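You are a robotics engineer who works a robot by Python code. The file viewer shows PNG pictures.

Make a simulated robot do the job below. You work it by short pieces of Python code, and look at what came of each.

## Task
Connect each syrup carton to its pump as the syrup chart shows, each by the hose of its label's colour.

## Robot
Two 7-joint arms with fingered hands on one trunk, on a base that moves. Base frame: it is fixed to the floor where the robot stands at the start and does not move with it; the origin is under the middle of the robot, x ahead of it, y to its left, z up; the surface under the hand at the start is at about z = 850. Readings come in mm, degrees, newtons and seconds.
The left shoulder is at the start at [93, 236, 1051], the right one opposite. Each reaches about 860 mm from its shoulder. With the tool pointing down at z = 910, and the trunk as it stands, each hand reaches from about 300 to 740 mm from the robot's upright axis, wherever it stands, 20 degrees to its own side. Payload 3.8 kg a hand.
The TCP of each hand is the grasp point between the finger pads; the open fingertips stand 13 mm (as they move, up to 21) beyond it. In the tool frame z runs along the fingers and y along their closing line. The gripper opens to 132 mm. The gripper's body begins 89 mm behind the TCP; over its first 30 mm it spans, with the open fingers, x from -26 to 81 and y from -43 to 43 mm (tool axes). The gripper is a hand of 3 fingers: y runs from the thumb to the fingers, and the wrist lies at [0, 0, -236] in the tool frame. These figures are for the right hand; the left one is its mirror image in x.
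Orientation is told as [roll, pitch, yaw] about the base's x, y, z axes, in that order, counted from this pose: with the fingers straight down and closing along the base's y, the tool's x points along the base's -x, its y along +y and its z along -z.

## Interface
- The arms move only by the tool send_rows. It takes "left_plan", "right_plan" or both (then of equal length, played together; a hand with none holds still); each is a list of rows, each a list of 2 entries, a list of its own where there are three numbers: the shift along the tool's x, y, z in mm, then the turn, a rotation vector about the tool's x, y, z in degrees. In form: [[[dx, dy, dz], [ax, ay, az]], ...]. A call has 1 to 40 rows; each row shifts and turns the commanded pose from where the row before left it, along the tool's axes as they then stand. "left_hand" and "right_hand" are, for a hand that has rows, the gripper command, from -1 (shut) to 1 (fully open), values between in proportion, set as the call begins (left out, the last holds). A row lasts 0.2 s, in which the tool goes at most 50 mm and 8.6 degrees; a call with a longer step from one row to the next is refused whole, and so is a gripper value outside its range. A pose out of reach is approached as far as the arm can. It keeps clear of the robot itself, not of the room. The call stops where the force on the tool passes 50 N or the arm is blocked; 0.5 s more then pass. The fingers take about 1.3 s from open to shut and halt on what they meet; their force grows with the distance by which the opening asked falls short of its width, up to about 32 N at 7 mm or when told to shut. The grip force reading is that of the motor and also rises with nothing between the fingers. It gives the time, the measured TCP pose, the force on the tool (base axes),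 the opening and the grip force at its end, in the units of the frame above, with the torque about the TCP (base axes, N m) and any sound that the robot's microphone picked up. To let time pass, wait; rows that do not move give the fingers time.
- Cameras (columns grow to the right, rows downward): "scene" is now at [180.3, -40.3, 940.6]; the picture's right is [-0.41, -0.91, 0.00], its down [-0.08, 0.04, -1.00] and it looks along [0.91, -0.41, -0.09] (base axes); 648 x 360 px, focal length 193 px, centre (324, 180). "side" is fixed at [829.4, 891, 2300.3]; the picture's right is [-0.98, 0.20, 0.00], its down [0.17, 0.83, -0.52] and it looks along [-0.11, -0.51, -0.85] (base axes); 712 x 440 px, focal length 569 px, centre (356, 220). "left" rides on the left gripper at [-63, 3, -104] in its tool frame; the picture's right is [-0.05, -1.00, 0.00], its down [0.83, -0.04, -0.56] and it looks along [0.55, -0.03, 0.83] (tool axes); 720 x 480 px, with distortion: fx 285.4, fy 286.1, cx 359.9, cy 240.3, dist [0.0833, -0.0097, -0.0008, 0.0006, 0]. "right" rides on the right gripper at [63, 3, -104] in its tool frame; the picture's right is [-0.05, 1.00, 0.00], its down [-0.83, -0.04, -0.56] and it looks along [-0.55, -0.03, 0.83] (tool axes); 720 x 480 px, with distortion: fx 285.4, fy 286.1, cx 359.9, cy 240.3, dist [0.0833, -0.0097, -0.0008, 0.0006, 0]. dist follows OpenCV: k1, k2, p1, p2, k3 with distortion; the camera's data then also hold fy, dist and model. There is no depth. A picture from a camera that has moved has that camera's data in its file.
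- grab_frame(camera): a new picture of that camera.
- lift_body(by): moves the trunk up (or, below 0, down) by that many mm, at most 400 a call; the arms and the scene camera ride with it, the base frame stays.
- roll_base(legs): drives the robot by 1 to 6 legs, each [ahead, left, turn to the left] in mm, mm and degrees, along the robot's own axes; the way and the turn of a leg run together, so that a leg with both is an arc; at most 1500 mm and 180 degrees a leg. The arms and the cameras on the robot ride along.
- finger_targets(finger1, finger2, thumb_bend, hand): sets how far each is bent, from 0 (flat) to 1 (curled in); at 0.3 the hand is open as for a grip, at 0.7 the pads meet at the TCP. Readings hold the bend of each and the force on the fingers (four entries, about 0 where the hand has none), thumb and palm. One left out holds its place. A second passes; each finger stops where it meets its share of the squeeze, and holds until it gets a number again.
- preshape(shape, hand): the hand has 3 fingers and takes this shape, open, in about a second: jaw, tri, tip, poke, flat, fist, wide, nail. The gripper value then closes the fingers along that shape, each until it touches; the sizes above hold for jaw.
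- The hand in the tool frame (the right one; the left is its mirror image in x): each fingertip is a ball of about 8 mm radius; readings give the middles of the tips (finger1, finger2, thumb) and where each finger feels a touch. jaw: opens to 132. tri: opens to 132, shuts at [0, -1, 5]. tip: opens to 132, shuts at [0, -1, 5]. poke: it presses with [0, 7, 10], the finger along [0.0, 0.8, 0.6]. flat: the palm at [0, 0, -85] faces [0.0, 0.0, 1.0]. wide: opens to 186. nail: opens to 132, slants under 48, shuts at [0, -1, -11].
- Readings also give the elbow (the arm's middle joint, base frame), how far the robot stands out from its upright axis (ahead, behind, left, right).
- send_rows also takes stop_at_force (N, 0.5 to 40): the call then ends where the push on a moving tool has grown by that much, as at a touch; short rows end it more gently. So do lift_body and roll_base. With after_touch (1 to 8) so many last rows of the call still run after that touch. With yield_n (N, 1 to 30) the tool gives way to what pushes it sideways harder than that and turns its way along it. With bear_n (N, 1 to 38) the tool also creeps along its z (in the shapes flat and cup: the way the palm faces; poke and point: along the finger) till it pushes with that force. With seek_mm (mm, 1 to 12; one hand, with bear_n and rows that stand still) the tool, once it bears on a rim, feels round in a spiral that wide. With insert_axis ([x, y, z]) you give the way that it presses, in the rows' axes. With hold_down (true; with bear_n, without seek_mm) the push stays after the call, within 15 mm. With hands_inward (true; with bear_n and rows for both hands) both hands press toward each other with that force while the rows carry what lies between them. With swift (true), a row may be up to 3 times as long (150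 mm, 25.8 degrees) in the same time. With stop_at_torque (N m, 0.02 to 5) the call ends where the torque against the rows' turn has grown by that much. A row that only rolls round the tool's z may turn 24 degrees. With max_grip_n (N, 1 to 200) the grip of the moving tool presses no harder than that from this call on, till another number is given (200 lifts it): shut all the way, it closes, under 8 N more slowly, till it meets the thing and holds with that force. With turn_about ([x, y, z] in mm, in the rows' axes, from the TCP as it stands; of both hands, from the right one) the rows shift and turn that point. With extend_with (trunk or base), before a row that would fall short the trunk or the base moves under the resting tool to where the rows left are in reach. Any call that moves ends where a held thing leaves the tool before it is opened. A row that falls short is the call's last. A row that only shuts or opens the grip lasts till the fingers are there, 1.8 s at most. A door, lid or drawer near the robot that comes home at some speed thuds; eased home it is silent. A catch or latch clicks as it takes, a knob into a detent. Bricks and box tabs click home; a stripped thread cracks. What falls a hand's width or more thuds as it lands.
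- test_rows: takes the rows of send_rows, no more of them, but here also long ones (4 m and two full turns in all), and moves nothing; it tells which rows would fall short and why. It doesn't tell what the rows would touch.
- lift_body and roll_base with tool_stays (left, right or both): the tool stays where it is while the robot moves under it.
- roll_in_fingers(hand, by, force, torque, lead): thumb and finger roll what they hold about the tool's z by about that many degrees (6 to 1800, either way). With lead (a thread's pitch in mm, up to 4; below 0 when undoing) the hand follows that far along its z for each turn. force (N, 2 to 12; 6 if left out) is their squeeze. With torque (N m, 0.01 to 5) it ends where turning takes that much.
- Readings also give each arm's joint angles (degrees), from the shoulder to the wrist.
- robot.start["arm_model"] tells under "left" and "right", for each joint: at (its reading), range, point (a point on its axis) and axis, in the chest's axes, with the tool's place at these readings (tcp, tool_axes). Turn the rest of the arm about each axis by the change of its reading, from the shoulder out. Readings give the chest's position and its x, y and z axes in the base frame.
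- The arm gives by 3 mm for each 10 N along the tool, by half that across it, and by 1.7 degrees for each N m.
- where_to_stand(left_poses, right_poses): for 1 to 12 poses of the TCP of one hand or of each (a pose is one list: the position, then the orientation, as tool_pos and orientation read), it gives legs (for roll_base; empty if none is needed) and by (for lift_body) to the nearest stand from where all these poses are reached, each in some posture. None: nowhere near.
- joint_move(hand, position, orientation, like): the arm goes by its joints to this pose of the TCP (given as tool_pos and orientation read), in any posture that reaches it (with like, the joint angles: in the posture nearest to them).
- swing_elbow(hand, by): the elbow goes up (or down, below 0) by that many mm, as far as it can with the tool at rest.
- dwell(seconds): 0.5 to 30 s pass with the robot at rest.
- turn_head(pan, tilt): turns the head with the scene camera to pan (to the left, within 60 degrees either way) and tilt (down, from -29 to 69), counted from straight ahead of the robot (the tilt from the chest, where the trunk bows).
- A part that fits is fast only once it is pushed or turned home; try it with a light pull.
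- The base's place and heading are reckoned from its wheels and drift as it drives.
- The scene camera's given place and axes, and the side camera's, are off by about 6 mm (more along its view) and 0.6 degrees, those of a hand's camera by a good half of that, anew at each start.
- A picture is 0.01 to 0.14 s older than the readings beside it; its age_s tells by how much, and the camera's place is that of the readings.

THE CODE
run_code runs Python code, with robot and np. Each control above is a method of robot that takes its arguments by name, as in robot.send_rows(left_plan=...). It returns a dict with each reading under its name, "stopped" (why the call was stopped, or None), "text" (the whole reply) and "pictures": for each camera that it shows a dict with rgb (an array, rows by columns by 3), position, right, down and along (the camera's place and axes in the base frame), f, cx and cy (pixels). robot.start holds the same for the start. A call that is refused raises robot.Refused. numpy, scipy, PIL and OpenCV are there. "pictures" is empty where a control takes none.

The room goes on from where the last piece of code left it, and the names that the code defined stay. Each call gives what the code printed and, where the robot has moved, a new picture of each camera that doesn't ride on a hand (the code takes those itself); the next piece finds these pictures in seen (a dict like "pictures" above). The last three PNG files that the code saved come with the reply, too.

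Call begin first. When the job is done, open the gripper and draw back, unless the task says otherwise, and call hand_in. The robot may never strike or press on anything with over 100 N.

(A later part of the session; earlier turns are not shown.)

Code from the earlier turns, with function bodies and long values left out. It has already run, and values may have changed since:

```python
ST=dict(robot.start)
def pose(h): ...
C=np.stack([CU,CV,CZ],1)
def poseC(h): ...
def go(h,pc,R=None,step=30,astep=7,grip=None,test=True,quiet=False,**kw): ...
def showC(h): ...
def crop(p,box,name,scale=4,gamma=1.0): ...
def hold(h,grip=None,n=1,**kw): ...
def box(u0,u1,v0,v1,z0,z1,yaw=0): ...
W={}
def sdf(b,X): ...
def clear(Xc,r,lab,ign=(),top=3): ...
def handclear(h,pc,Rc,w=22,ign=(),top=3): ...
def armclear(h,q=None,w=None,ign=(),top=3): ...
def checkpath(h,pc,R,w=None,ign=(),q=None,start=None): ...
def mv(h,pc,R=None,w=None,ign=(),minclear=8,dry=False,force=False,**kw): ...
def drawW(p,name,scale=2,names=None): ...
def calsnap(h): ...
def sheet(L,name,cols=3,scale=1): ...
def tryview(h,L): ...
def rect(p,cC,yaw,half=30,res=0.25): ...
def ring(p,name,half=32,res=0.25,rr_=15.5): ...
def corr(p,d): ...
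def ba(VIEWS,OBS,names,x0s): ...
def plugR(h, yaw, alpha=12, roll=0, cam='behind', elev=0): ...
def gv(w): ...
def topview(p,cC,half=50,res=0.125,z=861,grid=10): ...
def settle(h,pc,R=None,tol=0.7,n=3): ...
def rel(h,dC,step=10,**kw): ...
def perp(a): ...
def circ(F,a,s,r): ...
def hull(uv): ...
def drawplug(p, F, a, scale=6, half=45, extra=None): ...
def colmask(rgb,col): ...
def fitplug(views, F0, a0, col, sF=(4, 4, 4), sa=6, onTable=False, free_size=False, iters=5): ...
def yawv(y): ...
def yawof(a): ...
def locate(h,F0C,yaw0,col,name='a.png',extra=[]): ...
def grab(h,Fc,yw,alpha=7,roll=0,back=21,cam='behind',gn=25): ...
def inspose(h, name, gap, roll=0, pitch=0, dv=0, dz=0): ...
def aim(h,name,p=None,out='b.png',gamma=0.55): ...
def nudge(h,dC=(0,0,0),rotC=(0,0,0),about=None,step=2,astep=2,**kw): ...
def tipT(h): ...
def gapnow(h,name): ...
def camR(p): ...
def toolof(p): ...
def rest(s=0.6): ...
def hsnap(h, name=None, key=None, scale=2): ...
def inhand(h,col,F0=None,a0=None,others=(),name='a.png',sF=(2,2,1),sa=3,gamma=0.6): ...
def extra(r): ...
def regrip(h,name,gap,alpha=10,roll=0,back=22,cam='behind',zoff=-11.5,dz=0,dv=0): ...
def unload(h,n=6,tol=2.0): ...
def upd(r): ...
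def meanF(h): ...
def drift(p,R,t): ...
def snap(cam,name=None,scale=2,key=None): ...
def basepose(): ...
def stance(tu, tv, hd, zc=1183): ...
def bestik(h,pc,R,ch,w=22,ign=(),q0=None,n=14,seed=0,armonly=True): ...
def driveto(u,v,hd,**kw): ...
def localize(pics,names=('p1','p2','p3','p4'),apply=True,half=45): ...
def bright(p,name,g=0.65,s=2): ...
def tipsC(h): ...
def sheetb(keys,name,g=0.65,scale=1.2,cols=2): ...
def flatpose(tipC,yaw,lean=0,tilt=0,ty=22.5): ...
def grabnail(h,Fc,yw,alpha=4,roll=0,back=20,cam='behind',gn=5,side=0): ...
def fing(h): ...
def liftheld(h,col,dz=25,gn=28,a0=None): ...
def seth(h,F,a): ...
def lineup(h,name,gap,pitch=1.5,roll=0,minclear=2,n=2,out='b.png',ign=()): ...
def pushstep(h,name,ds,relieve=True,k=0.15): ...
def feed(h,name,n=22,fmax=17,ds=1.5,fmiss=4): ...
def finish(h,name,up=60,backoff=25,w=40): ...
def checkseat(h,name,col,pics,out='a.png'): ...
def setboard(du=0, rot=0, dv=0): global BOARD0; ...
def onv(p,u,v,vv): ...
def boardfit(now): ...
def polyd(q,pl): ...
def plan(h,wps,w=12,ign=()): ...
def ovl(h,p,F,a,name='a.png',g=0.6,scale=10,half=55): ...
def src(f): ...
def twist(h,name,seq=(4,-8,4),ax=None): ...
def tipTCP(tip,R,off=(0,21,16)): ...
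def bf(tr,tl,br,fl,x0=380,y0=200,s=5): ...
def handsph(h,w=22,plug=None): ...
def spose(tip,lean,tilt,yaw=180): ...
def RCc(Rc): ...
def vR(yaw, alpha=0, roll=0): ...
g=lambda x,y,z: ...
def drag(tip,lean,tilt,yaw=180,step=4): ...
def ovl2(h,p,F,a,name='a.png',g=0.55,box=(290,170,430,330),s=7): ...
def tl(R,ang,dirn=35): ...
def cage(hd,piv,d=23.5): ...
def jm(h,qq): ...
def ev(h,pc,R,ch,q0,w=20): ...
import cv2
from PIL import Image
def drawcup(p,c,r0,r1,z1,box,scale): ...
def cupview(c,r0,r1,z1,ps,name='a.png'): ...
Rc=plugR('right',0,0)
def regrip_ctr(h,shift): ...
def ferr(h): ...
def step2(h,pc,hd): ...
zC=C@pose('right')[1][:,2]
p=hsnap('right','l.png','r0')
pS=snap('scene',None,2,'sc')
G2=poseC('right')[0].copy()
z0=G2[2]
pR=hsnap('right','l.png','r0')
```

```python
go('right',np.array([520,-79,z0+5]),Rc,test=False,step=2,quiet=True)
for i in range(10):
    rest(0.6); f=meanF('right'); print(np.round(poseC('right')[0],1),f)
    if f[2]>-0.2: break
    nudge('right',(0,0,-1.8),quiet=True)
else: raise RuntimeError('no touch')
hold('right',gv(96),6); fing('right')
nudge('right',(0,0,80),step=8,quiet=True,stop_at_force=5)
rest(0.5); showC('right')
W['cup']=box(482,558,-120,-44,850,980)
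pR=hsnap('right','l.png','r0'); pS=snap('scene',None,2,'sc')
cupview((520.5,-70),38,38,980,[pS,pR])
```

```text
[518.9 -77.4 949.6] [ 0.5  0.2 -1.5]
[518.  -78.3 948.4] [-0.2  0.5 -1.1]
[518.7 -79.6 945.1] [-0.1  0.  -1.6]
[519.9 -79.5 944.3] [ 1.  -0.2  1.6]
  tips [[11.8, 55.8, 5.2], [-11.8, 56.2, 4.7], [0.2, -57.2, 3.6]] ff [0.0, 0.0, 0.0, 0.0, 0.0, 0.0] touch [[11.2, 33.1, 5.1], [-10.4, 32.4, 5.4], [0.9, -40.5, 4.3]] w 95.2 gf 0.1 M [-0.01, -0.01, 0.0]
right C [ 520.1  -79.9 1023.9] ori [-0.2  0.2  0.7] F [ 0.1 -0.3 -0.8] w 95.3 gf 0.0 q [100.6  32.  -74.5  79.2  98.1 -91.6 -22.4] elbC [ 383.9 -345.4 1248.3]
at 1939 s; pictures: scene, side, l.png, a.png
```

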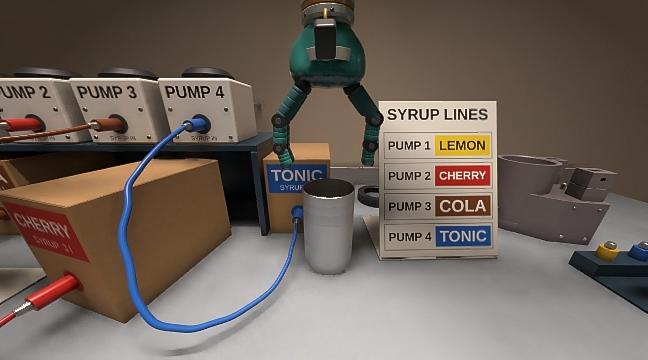

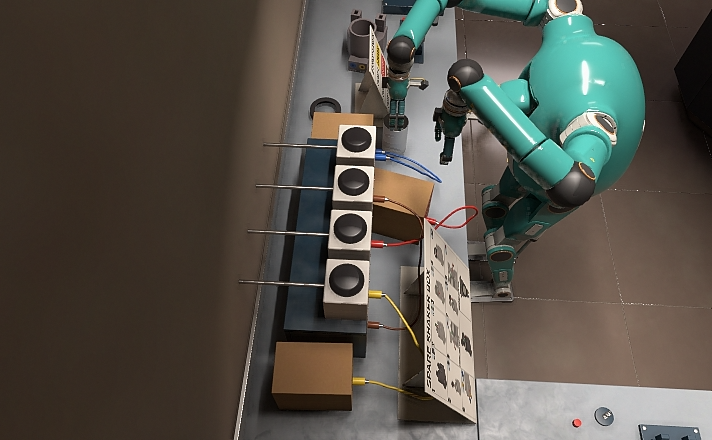

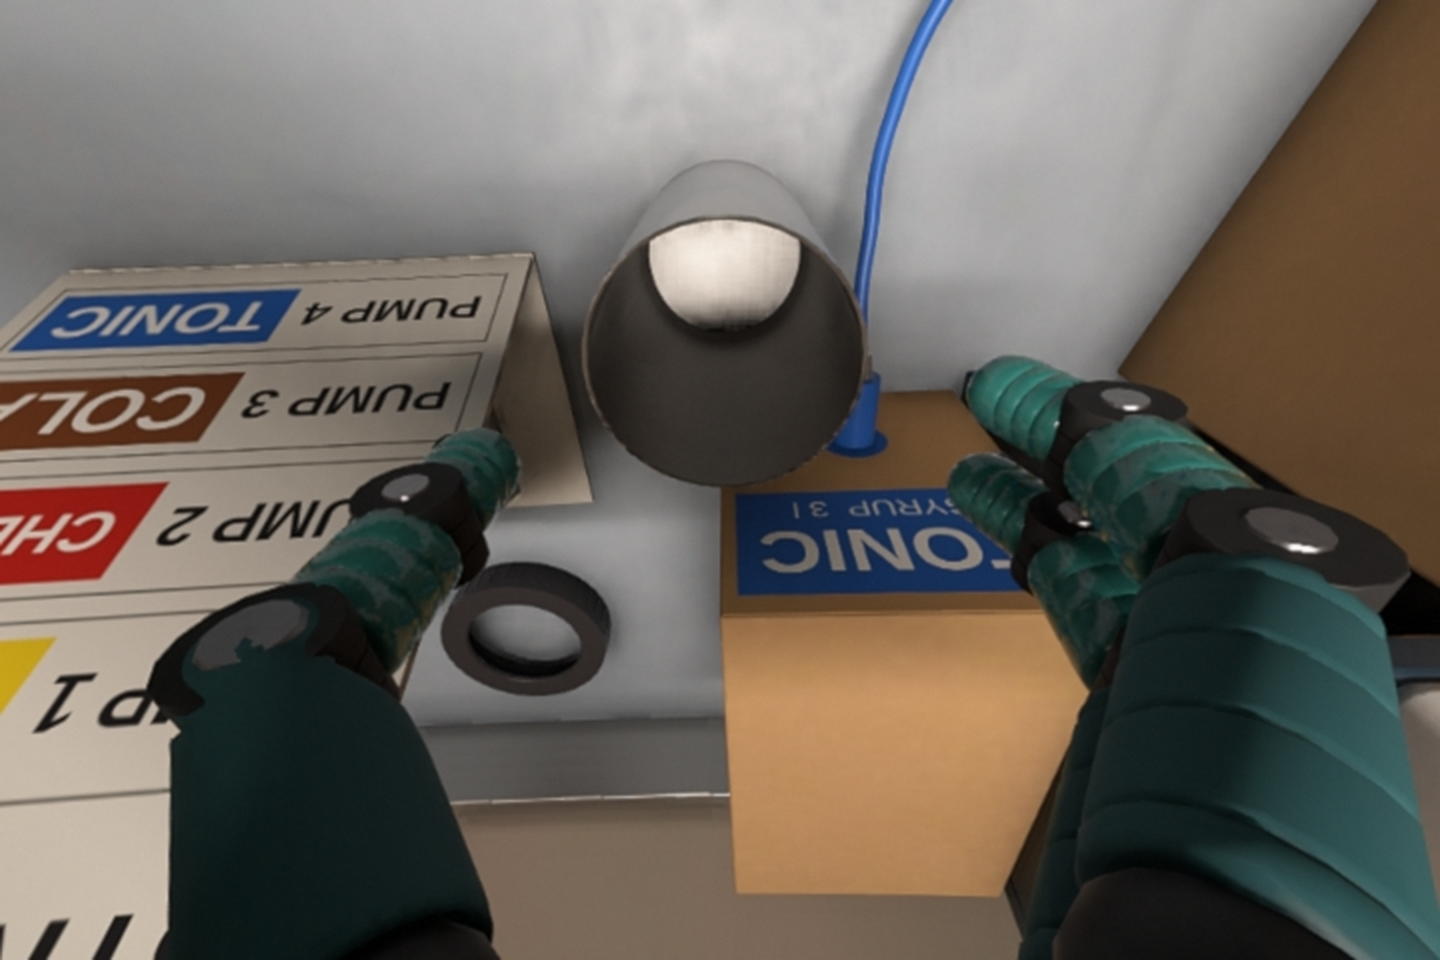

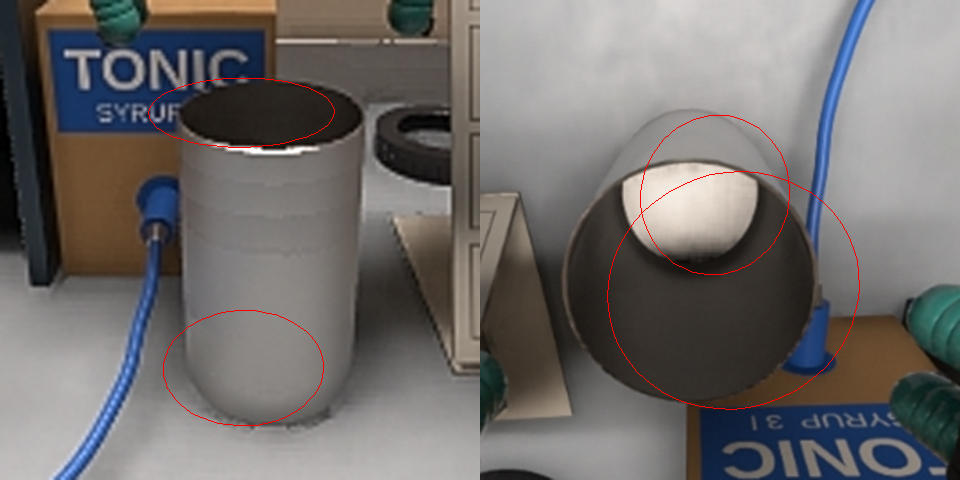

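```python
mv('right',np.array([480,-110,1130.]),Rc,w=96,step=20,stop_at_force=8,quiet=True)
mv('right',np.array([370,-330,1240.]),Rc,w=96,step=30,stop_at_force=8,quiet=True)
mv('left',np.array([360,230,1260.]),vR(0,4),w=34,step=25,stop_at_force=6,quiet=True)
d=snap('side','s.png',2,'d1'); crop(d,(380,200,540,440),'b.png',scale=5)
src(bf)
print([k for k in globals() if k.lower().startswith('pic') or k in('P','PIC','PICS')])
```

```text
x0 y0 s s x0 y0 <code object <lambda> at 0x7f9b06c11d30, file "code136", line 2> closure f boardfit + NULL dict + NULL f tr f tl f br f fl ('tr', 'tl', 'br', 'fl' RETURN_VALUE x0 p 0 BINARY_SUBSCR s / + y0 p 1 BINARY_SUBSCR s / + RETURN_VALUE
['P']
at 1960 s; pictures: scene, side, s.png, b.png
```

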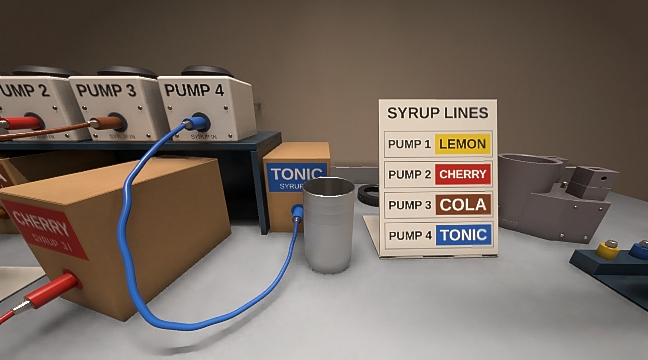

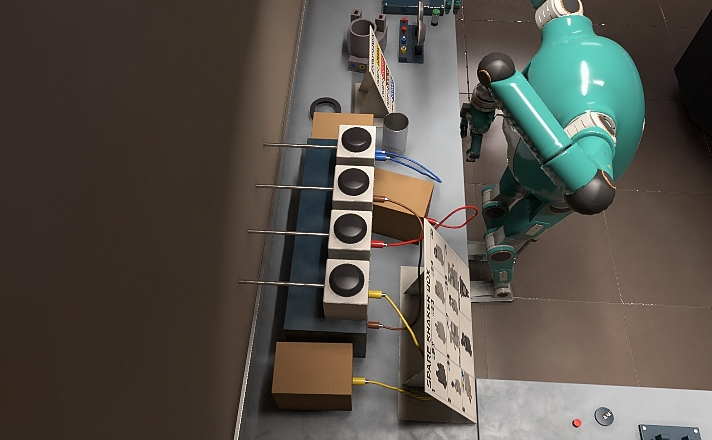

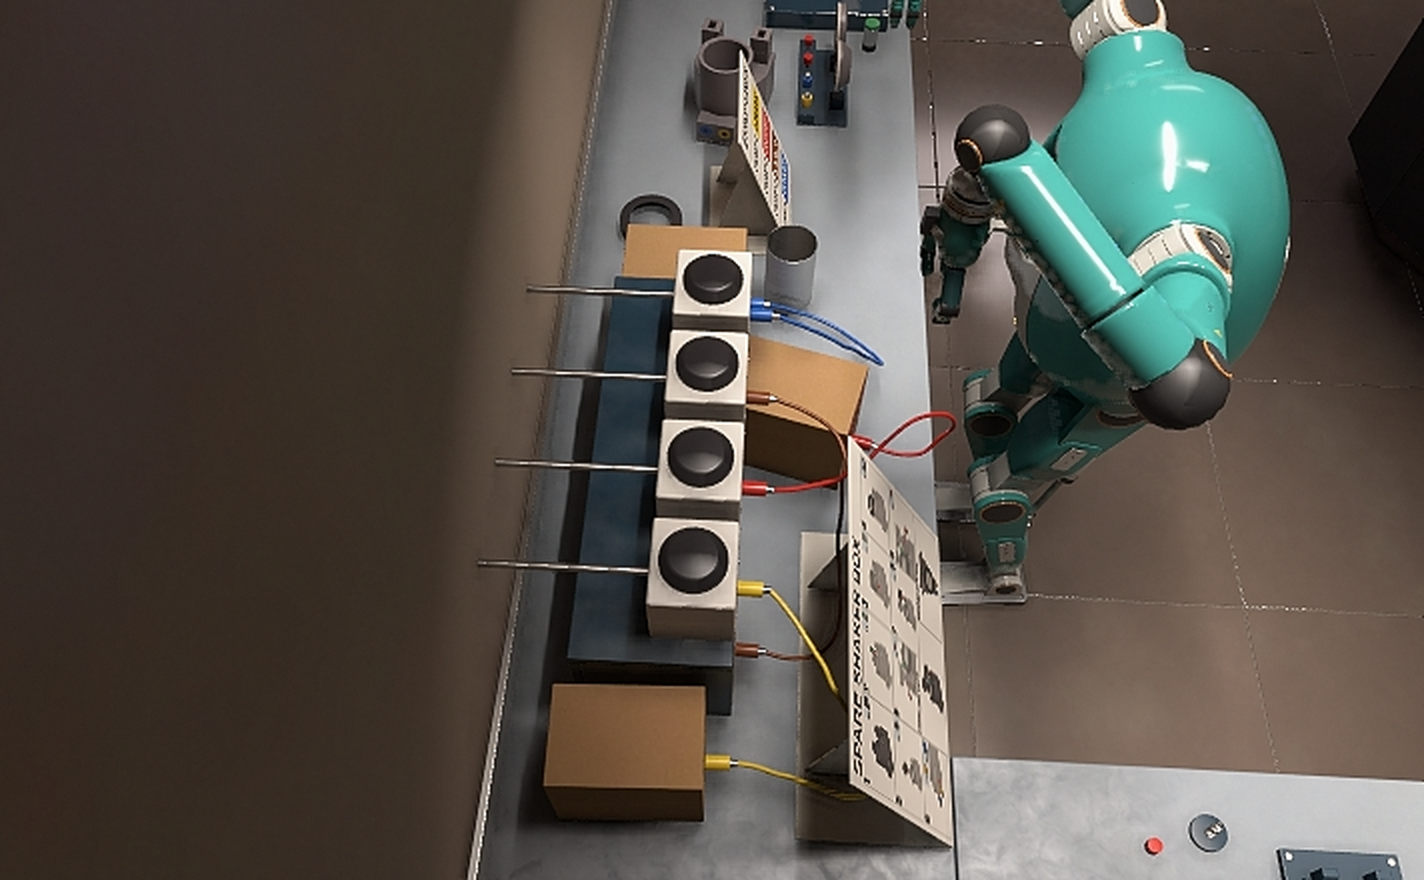

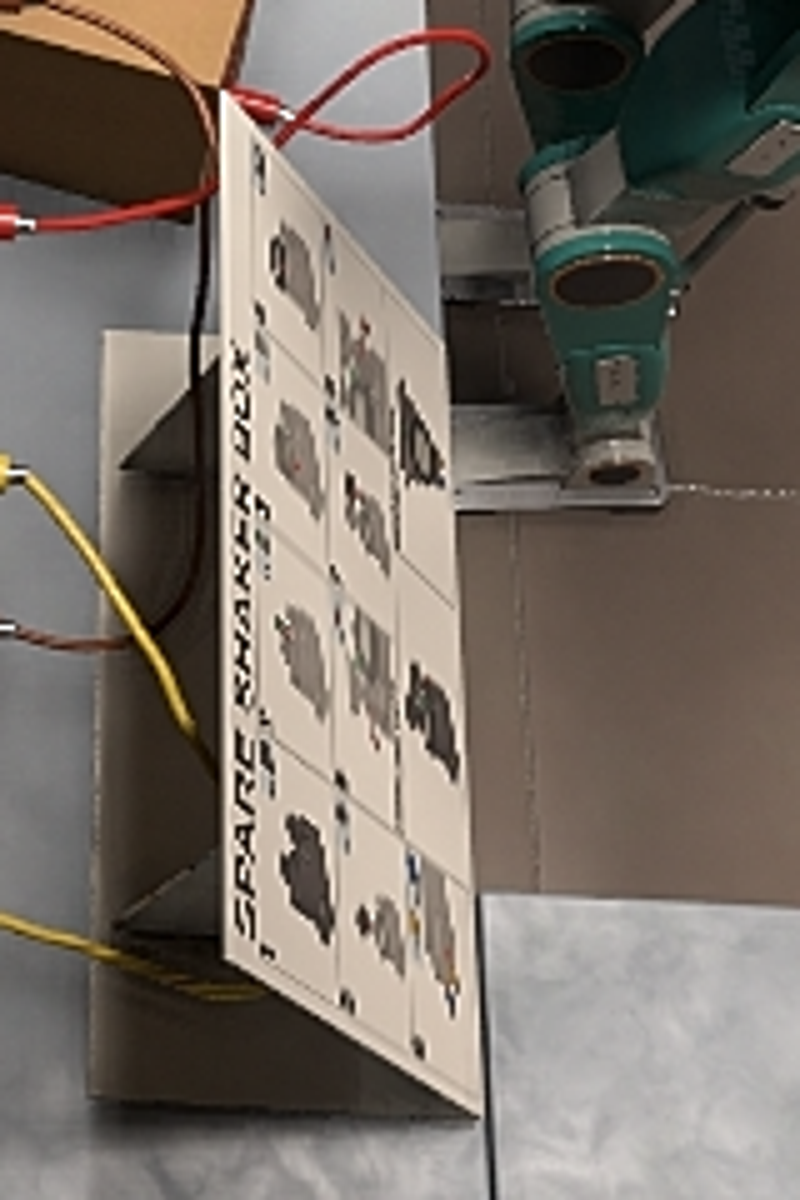

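```python
print(bf((222,90),(224,958),(105,331),(480,1117)))
s0=robot.start['pictures']['side']['rgb']; s1=d['rgb']
up=lambda im:cv2.resize(im[:,240:700],None,fx=2,fy=2,interpolation=cv2.INTER_CUBIC)
Image.fromarray(np.hstack([up(s0),up(s1)])).save('a.png')
g0=cv2.cvtColor(s0,cv2.COLOR_RGB2GRAY); g1=cv2.cvtColor(s1,cv2.COLOR_RGB2GRAY)
Image.fromarray(cv2.resize(np.dstack([g0,g1,g1])[:,240:700],None,fx=2.5,fy=2.5,interpolation=cv2.INTER_CUBIC)).save('b.png')
```

```text
board du,dv,rot [-25.3 -16.2  -0.1] res [-0.1  0.2  0.4 -0.1 -0.3  1.   0.  -1. ]
[-25.3 -16.2  -0.1]
at 1960 s; pictures: a.png, b.png
```

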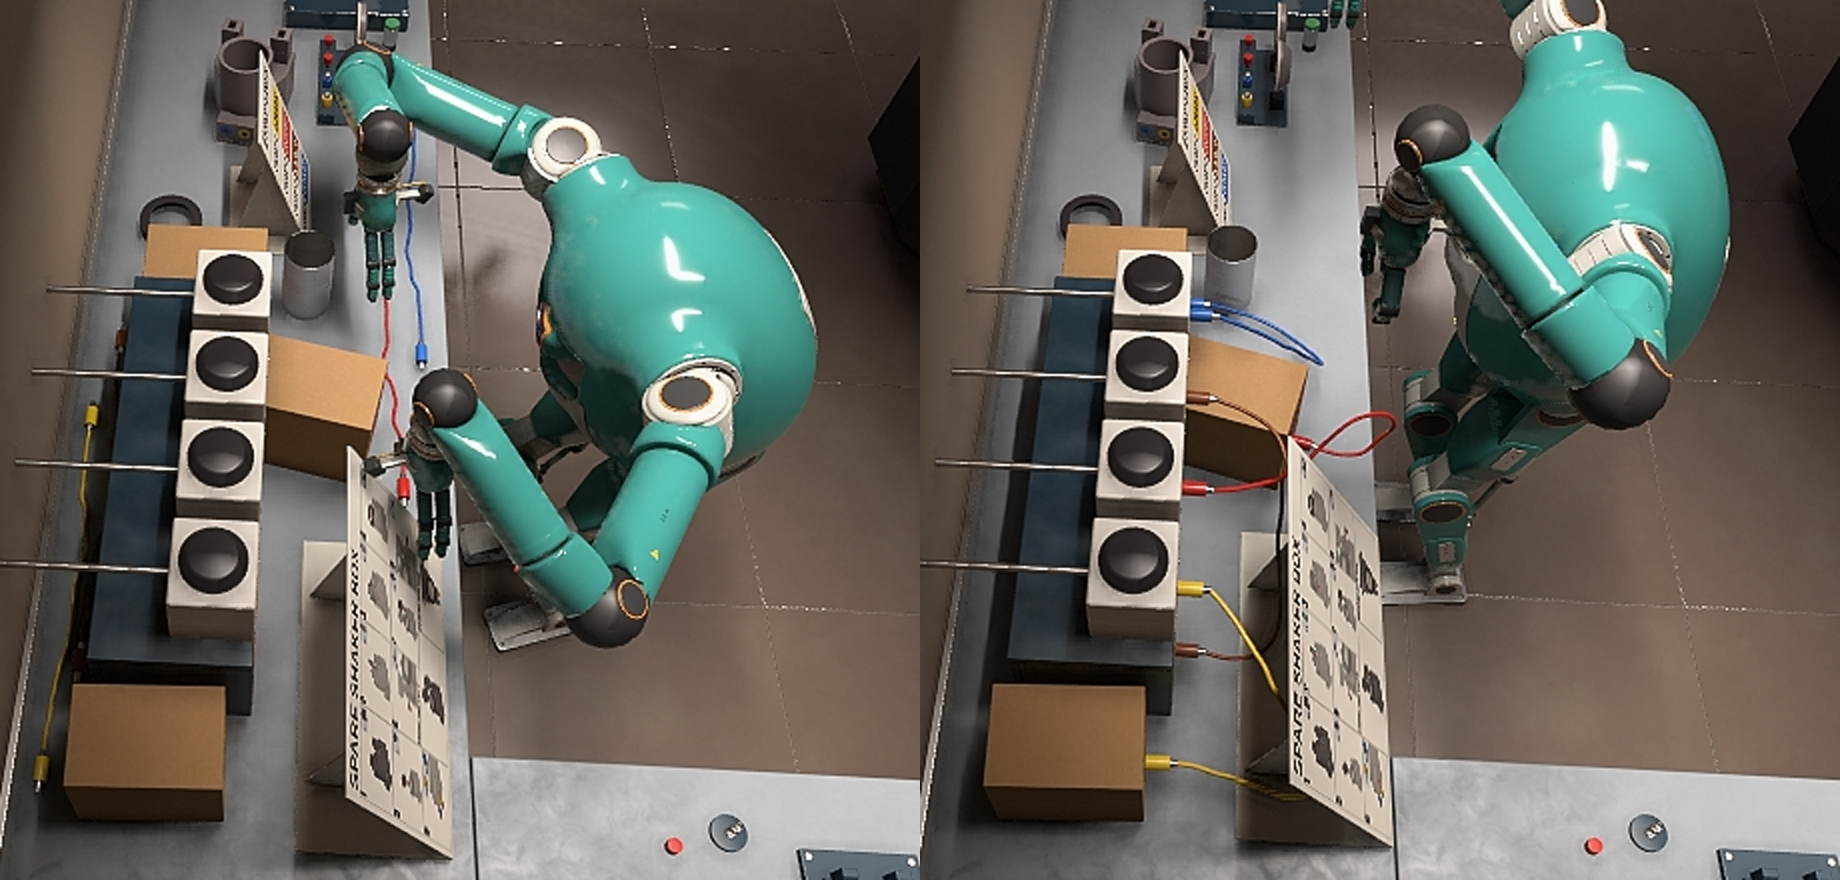

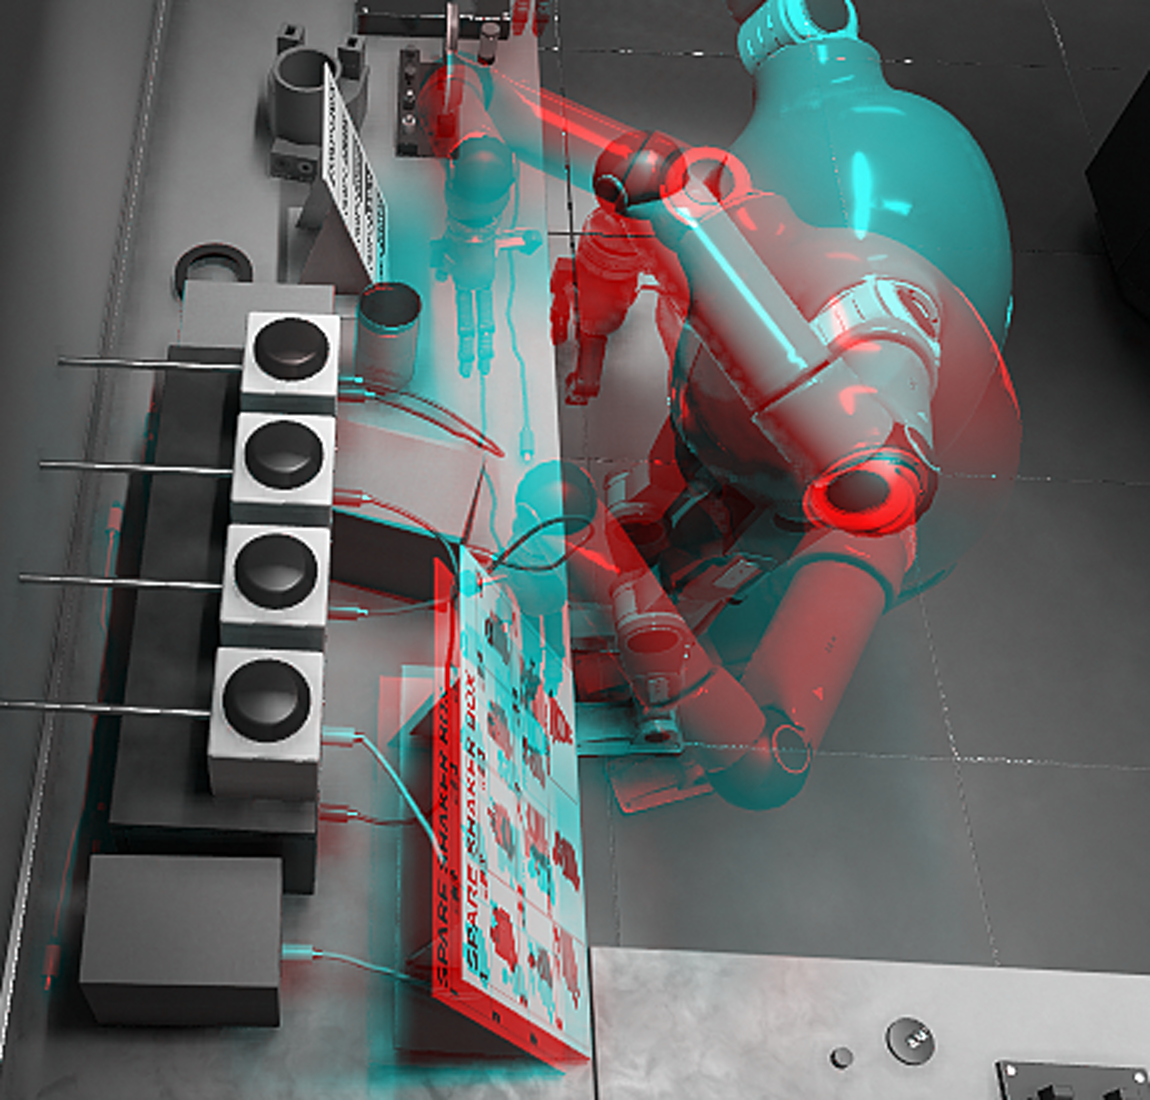

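```python
mv('left',np.array([490,320,1190.]),vR(0,4),w=34,step=25,stop_at_force=6)
rest(0.5)
pL=hsnap('left','l.png','l0')
upd(robot.turn_head(pan=38,tilt=25))
pS=snap('scene','a.png',2,'sc')
d=snap('side',None,2,'d1'); crop(d,(330,130,490,400),'b.png',scale=5)
```

```text
check [(87.8, 'board', 'thumb', np.float64(1.0)), (93.2, 'pump3', 'finger', np.float64(1.0)), (93.3, 'dome3', 'finger', np.float64(1.0))] 0.0 
left C [ 491.6  318.8 1190.6] ori [   0.2    4.  -179.6] F [ 0.4  0.3 -0.3] w 35.4 gf 0.1 q [119.4  86.2 -92.6  86.3 112.2 -99.5 -65.2] elbC [ 202.8  417.9 1347.6]
at 1969 s; pictures: scene, side, l.png, a.png, b.png
```

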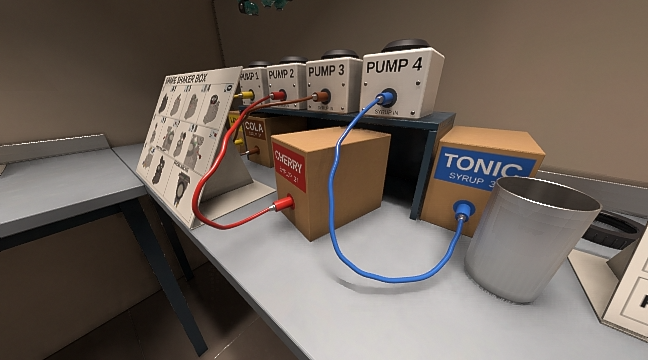

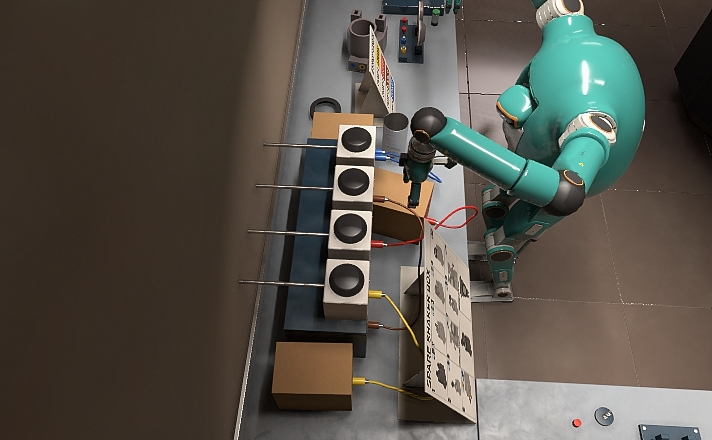

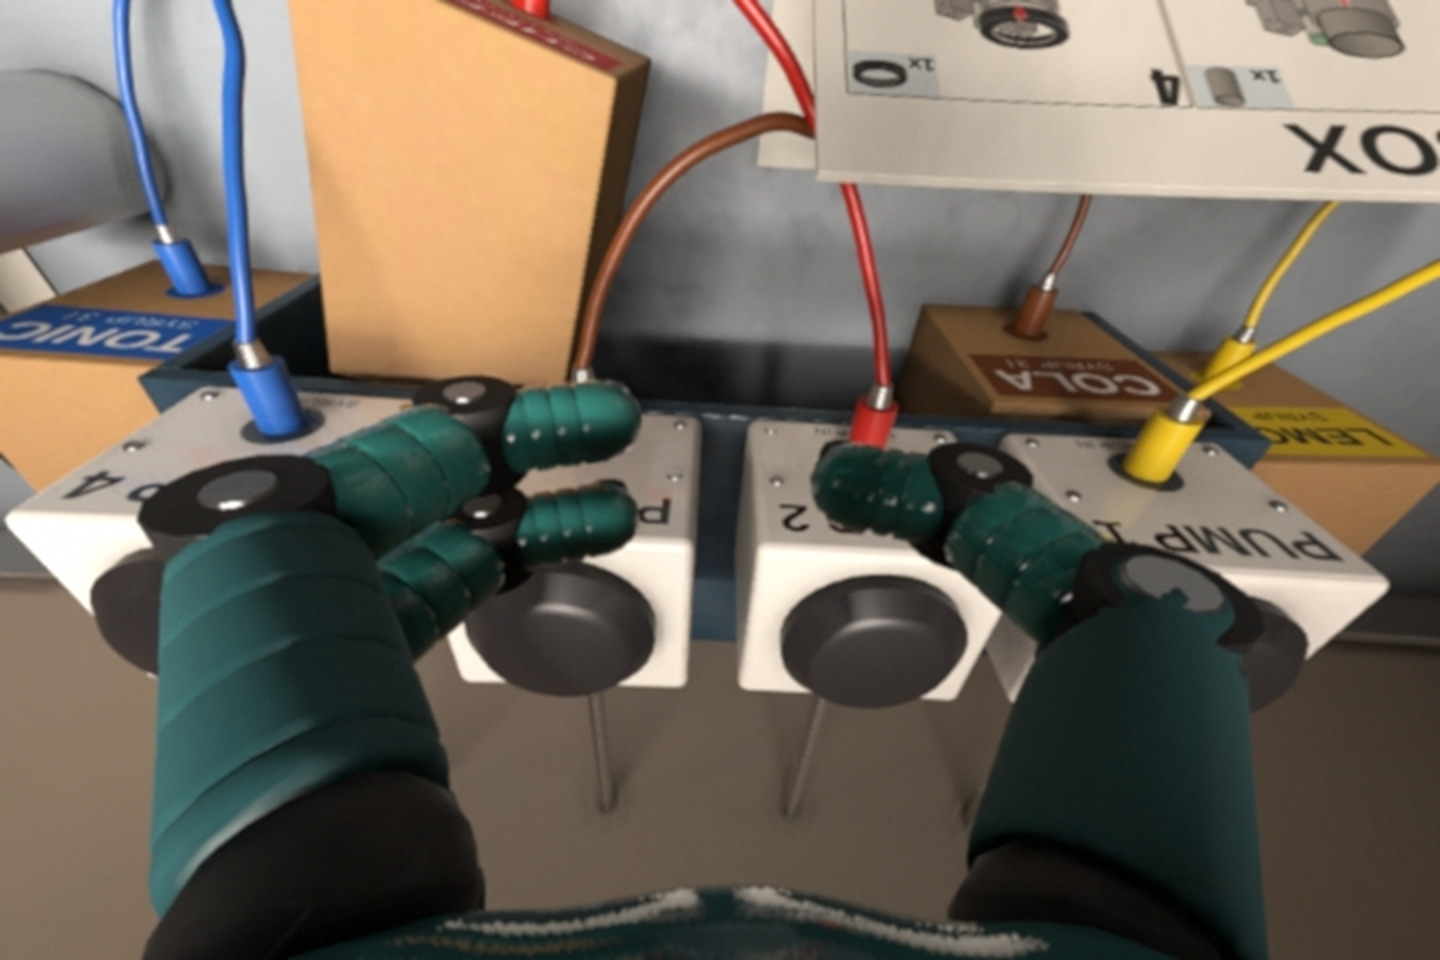

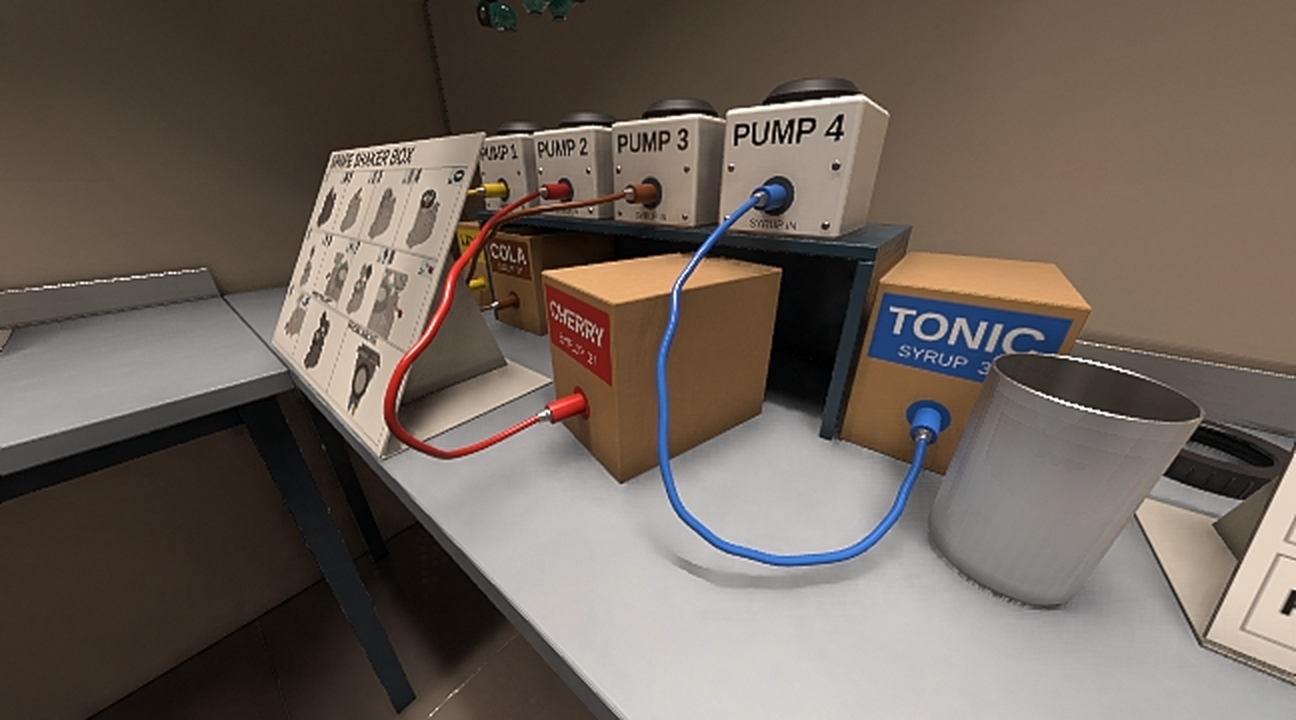

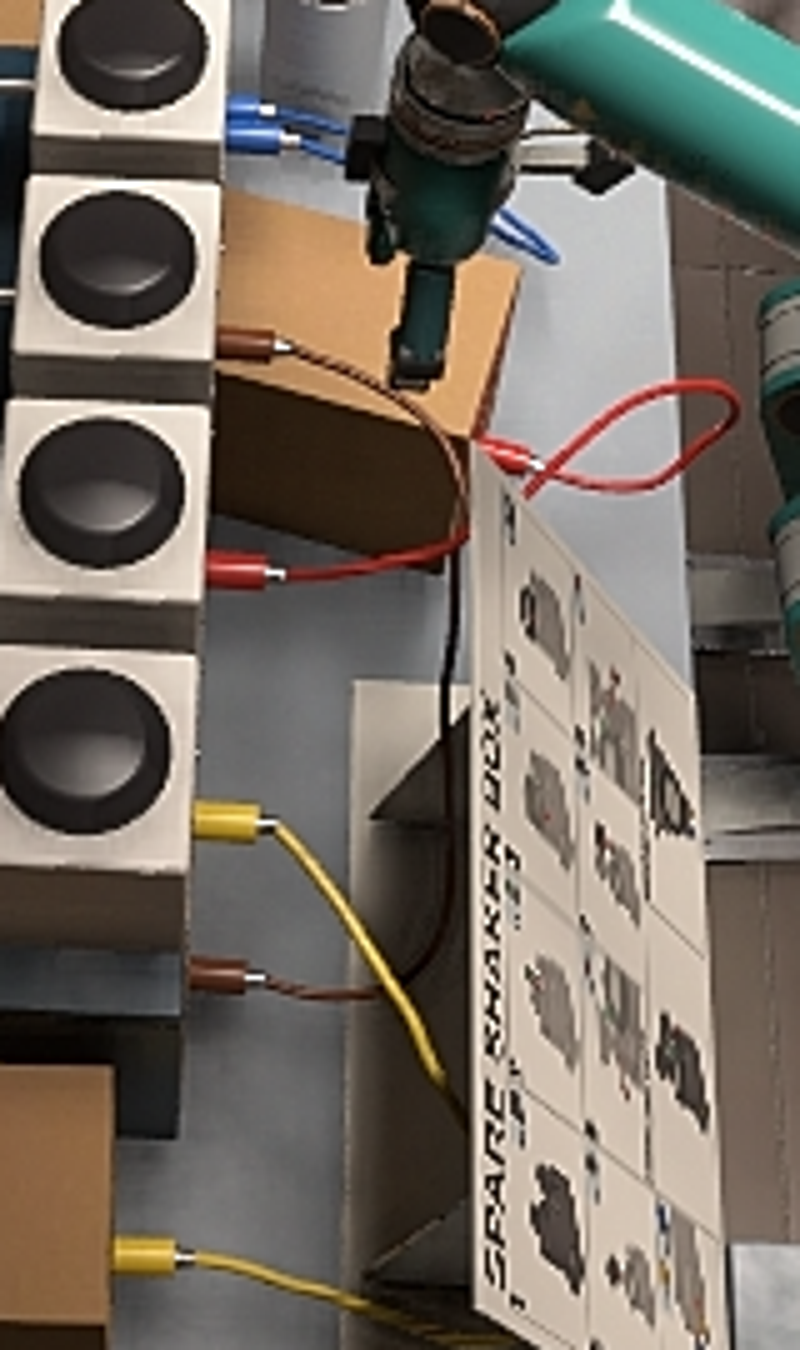

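```python
mv('left',np.array([350,240,1270.]),vR(0,4),w=34,step=25,stop_at_force=8,quiet=True)
upd(robot.preshape(shape='jaw',hand='left'))
hold('left',1,5); hold('right',1,5)
driveto(-70,-74,0)
rest(10)
showC('left'); showC('right'); print(ST.get('stopped'))
upd(robot.turn_head(pan=25,tilt=20))
snap('scene','a.png',2,'sc')
d=snap('side',None,2,'d1'); crop(d,(380,200,540,440),'b.png',scale=5)
```

```text
legs [[-110.1, 0.1, 0.0]]
[-69.3 -80.    0.3]
left C [ 235.9  241.  1271.1] ori [ -0.1   4.  179.9] F [ 0.2 -0.   1.1] w 131.7 gf 0.1 q [ 134.7   94.3  -84.   109.2  127.  -111.9  -40.9] elbC [  33.4  429.2 1363.8]
right C [ 269.2 -331.5 1239.7] ori [ 0.4 -0.2 -0.1] F [-0.3 -0.7 -0.5] w 131.6 gf 0.1 q [ 115.3   82.3  -65.8  107.9  125.1 -111.1  -30. ] elbC [ 110.3 -556.8 1348.8]
None
at 1993 s; pictures: scene, side, a.png, b.png
```

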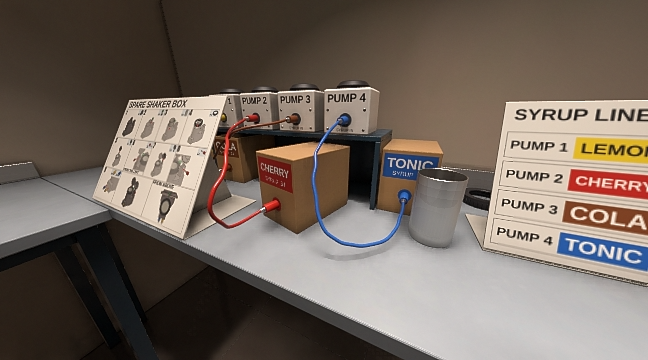

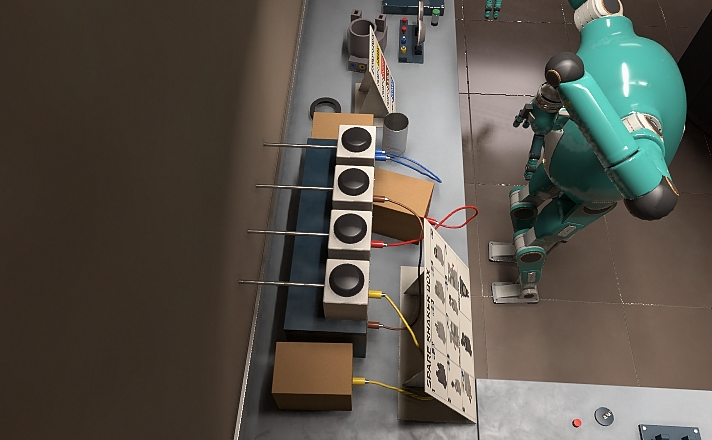

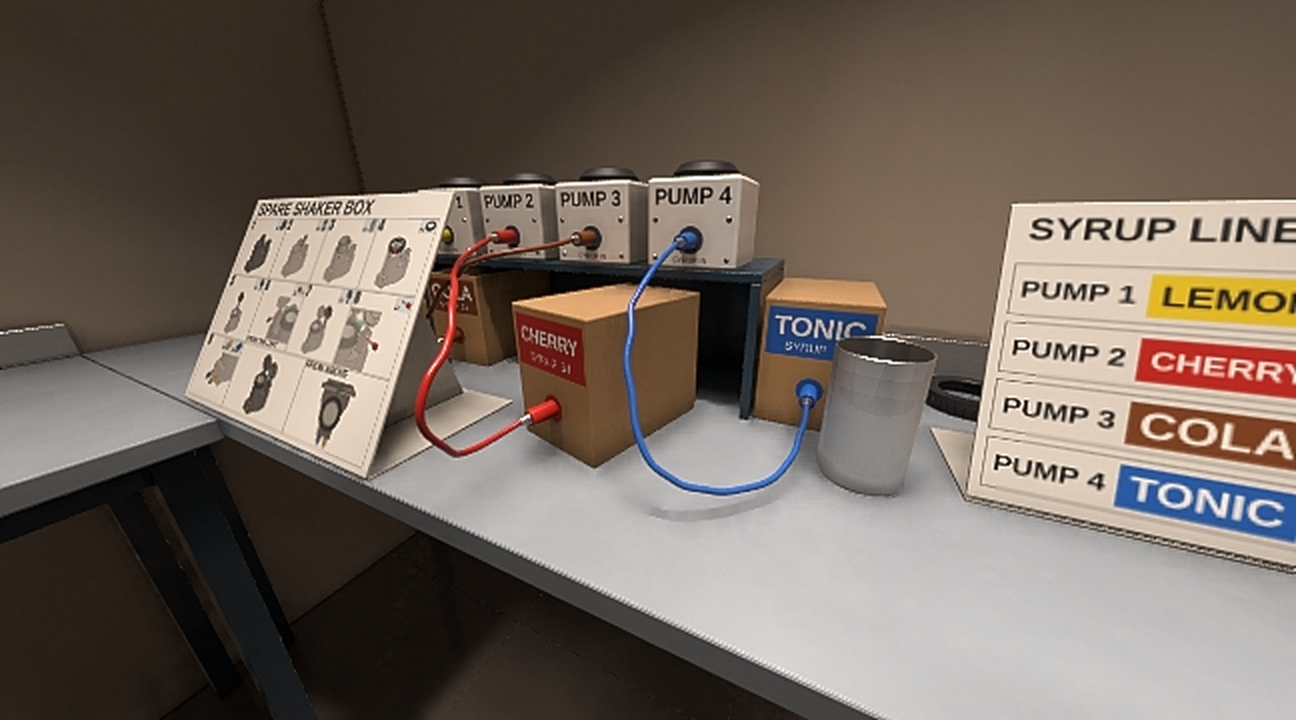

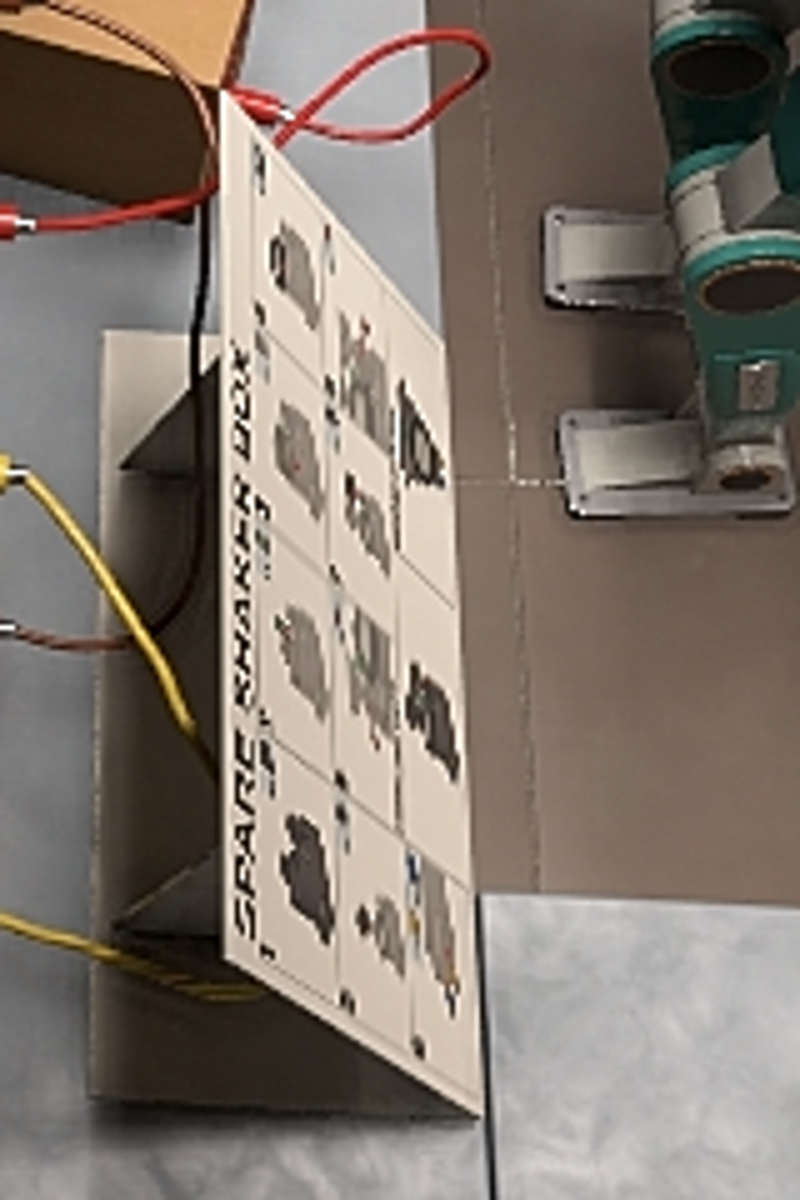

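Request:
hand_in()

```text
Handed in.
```

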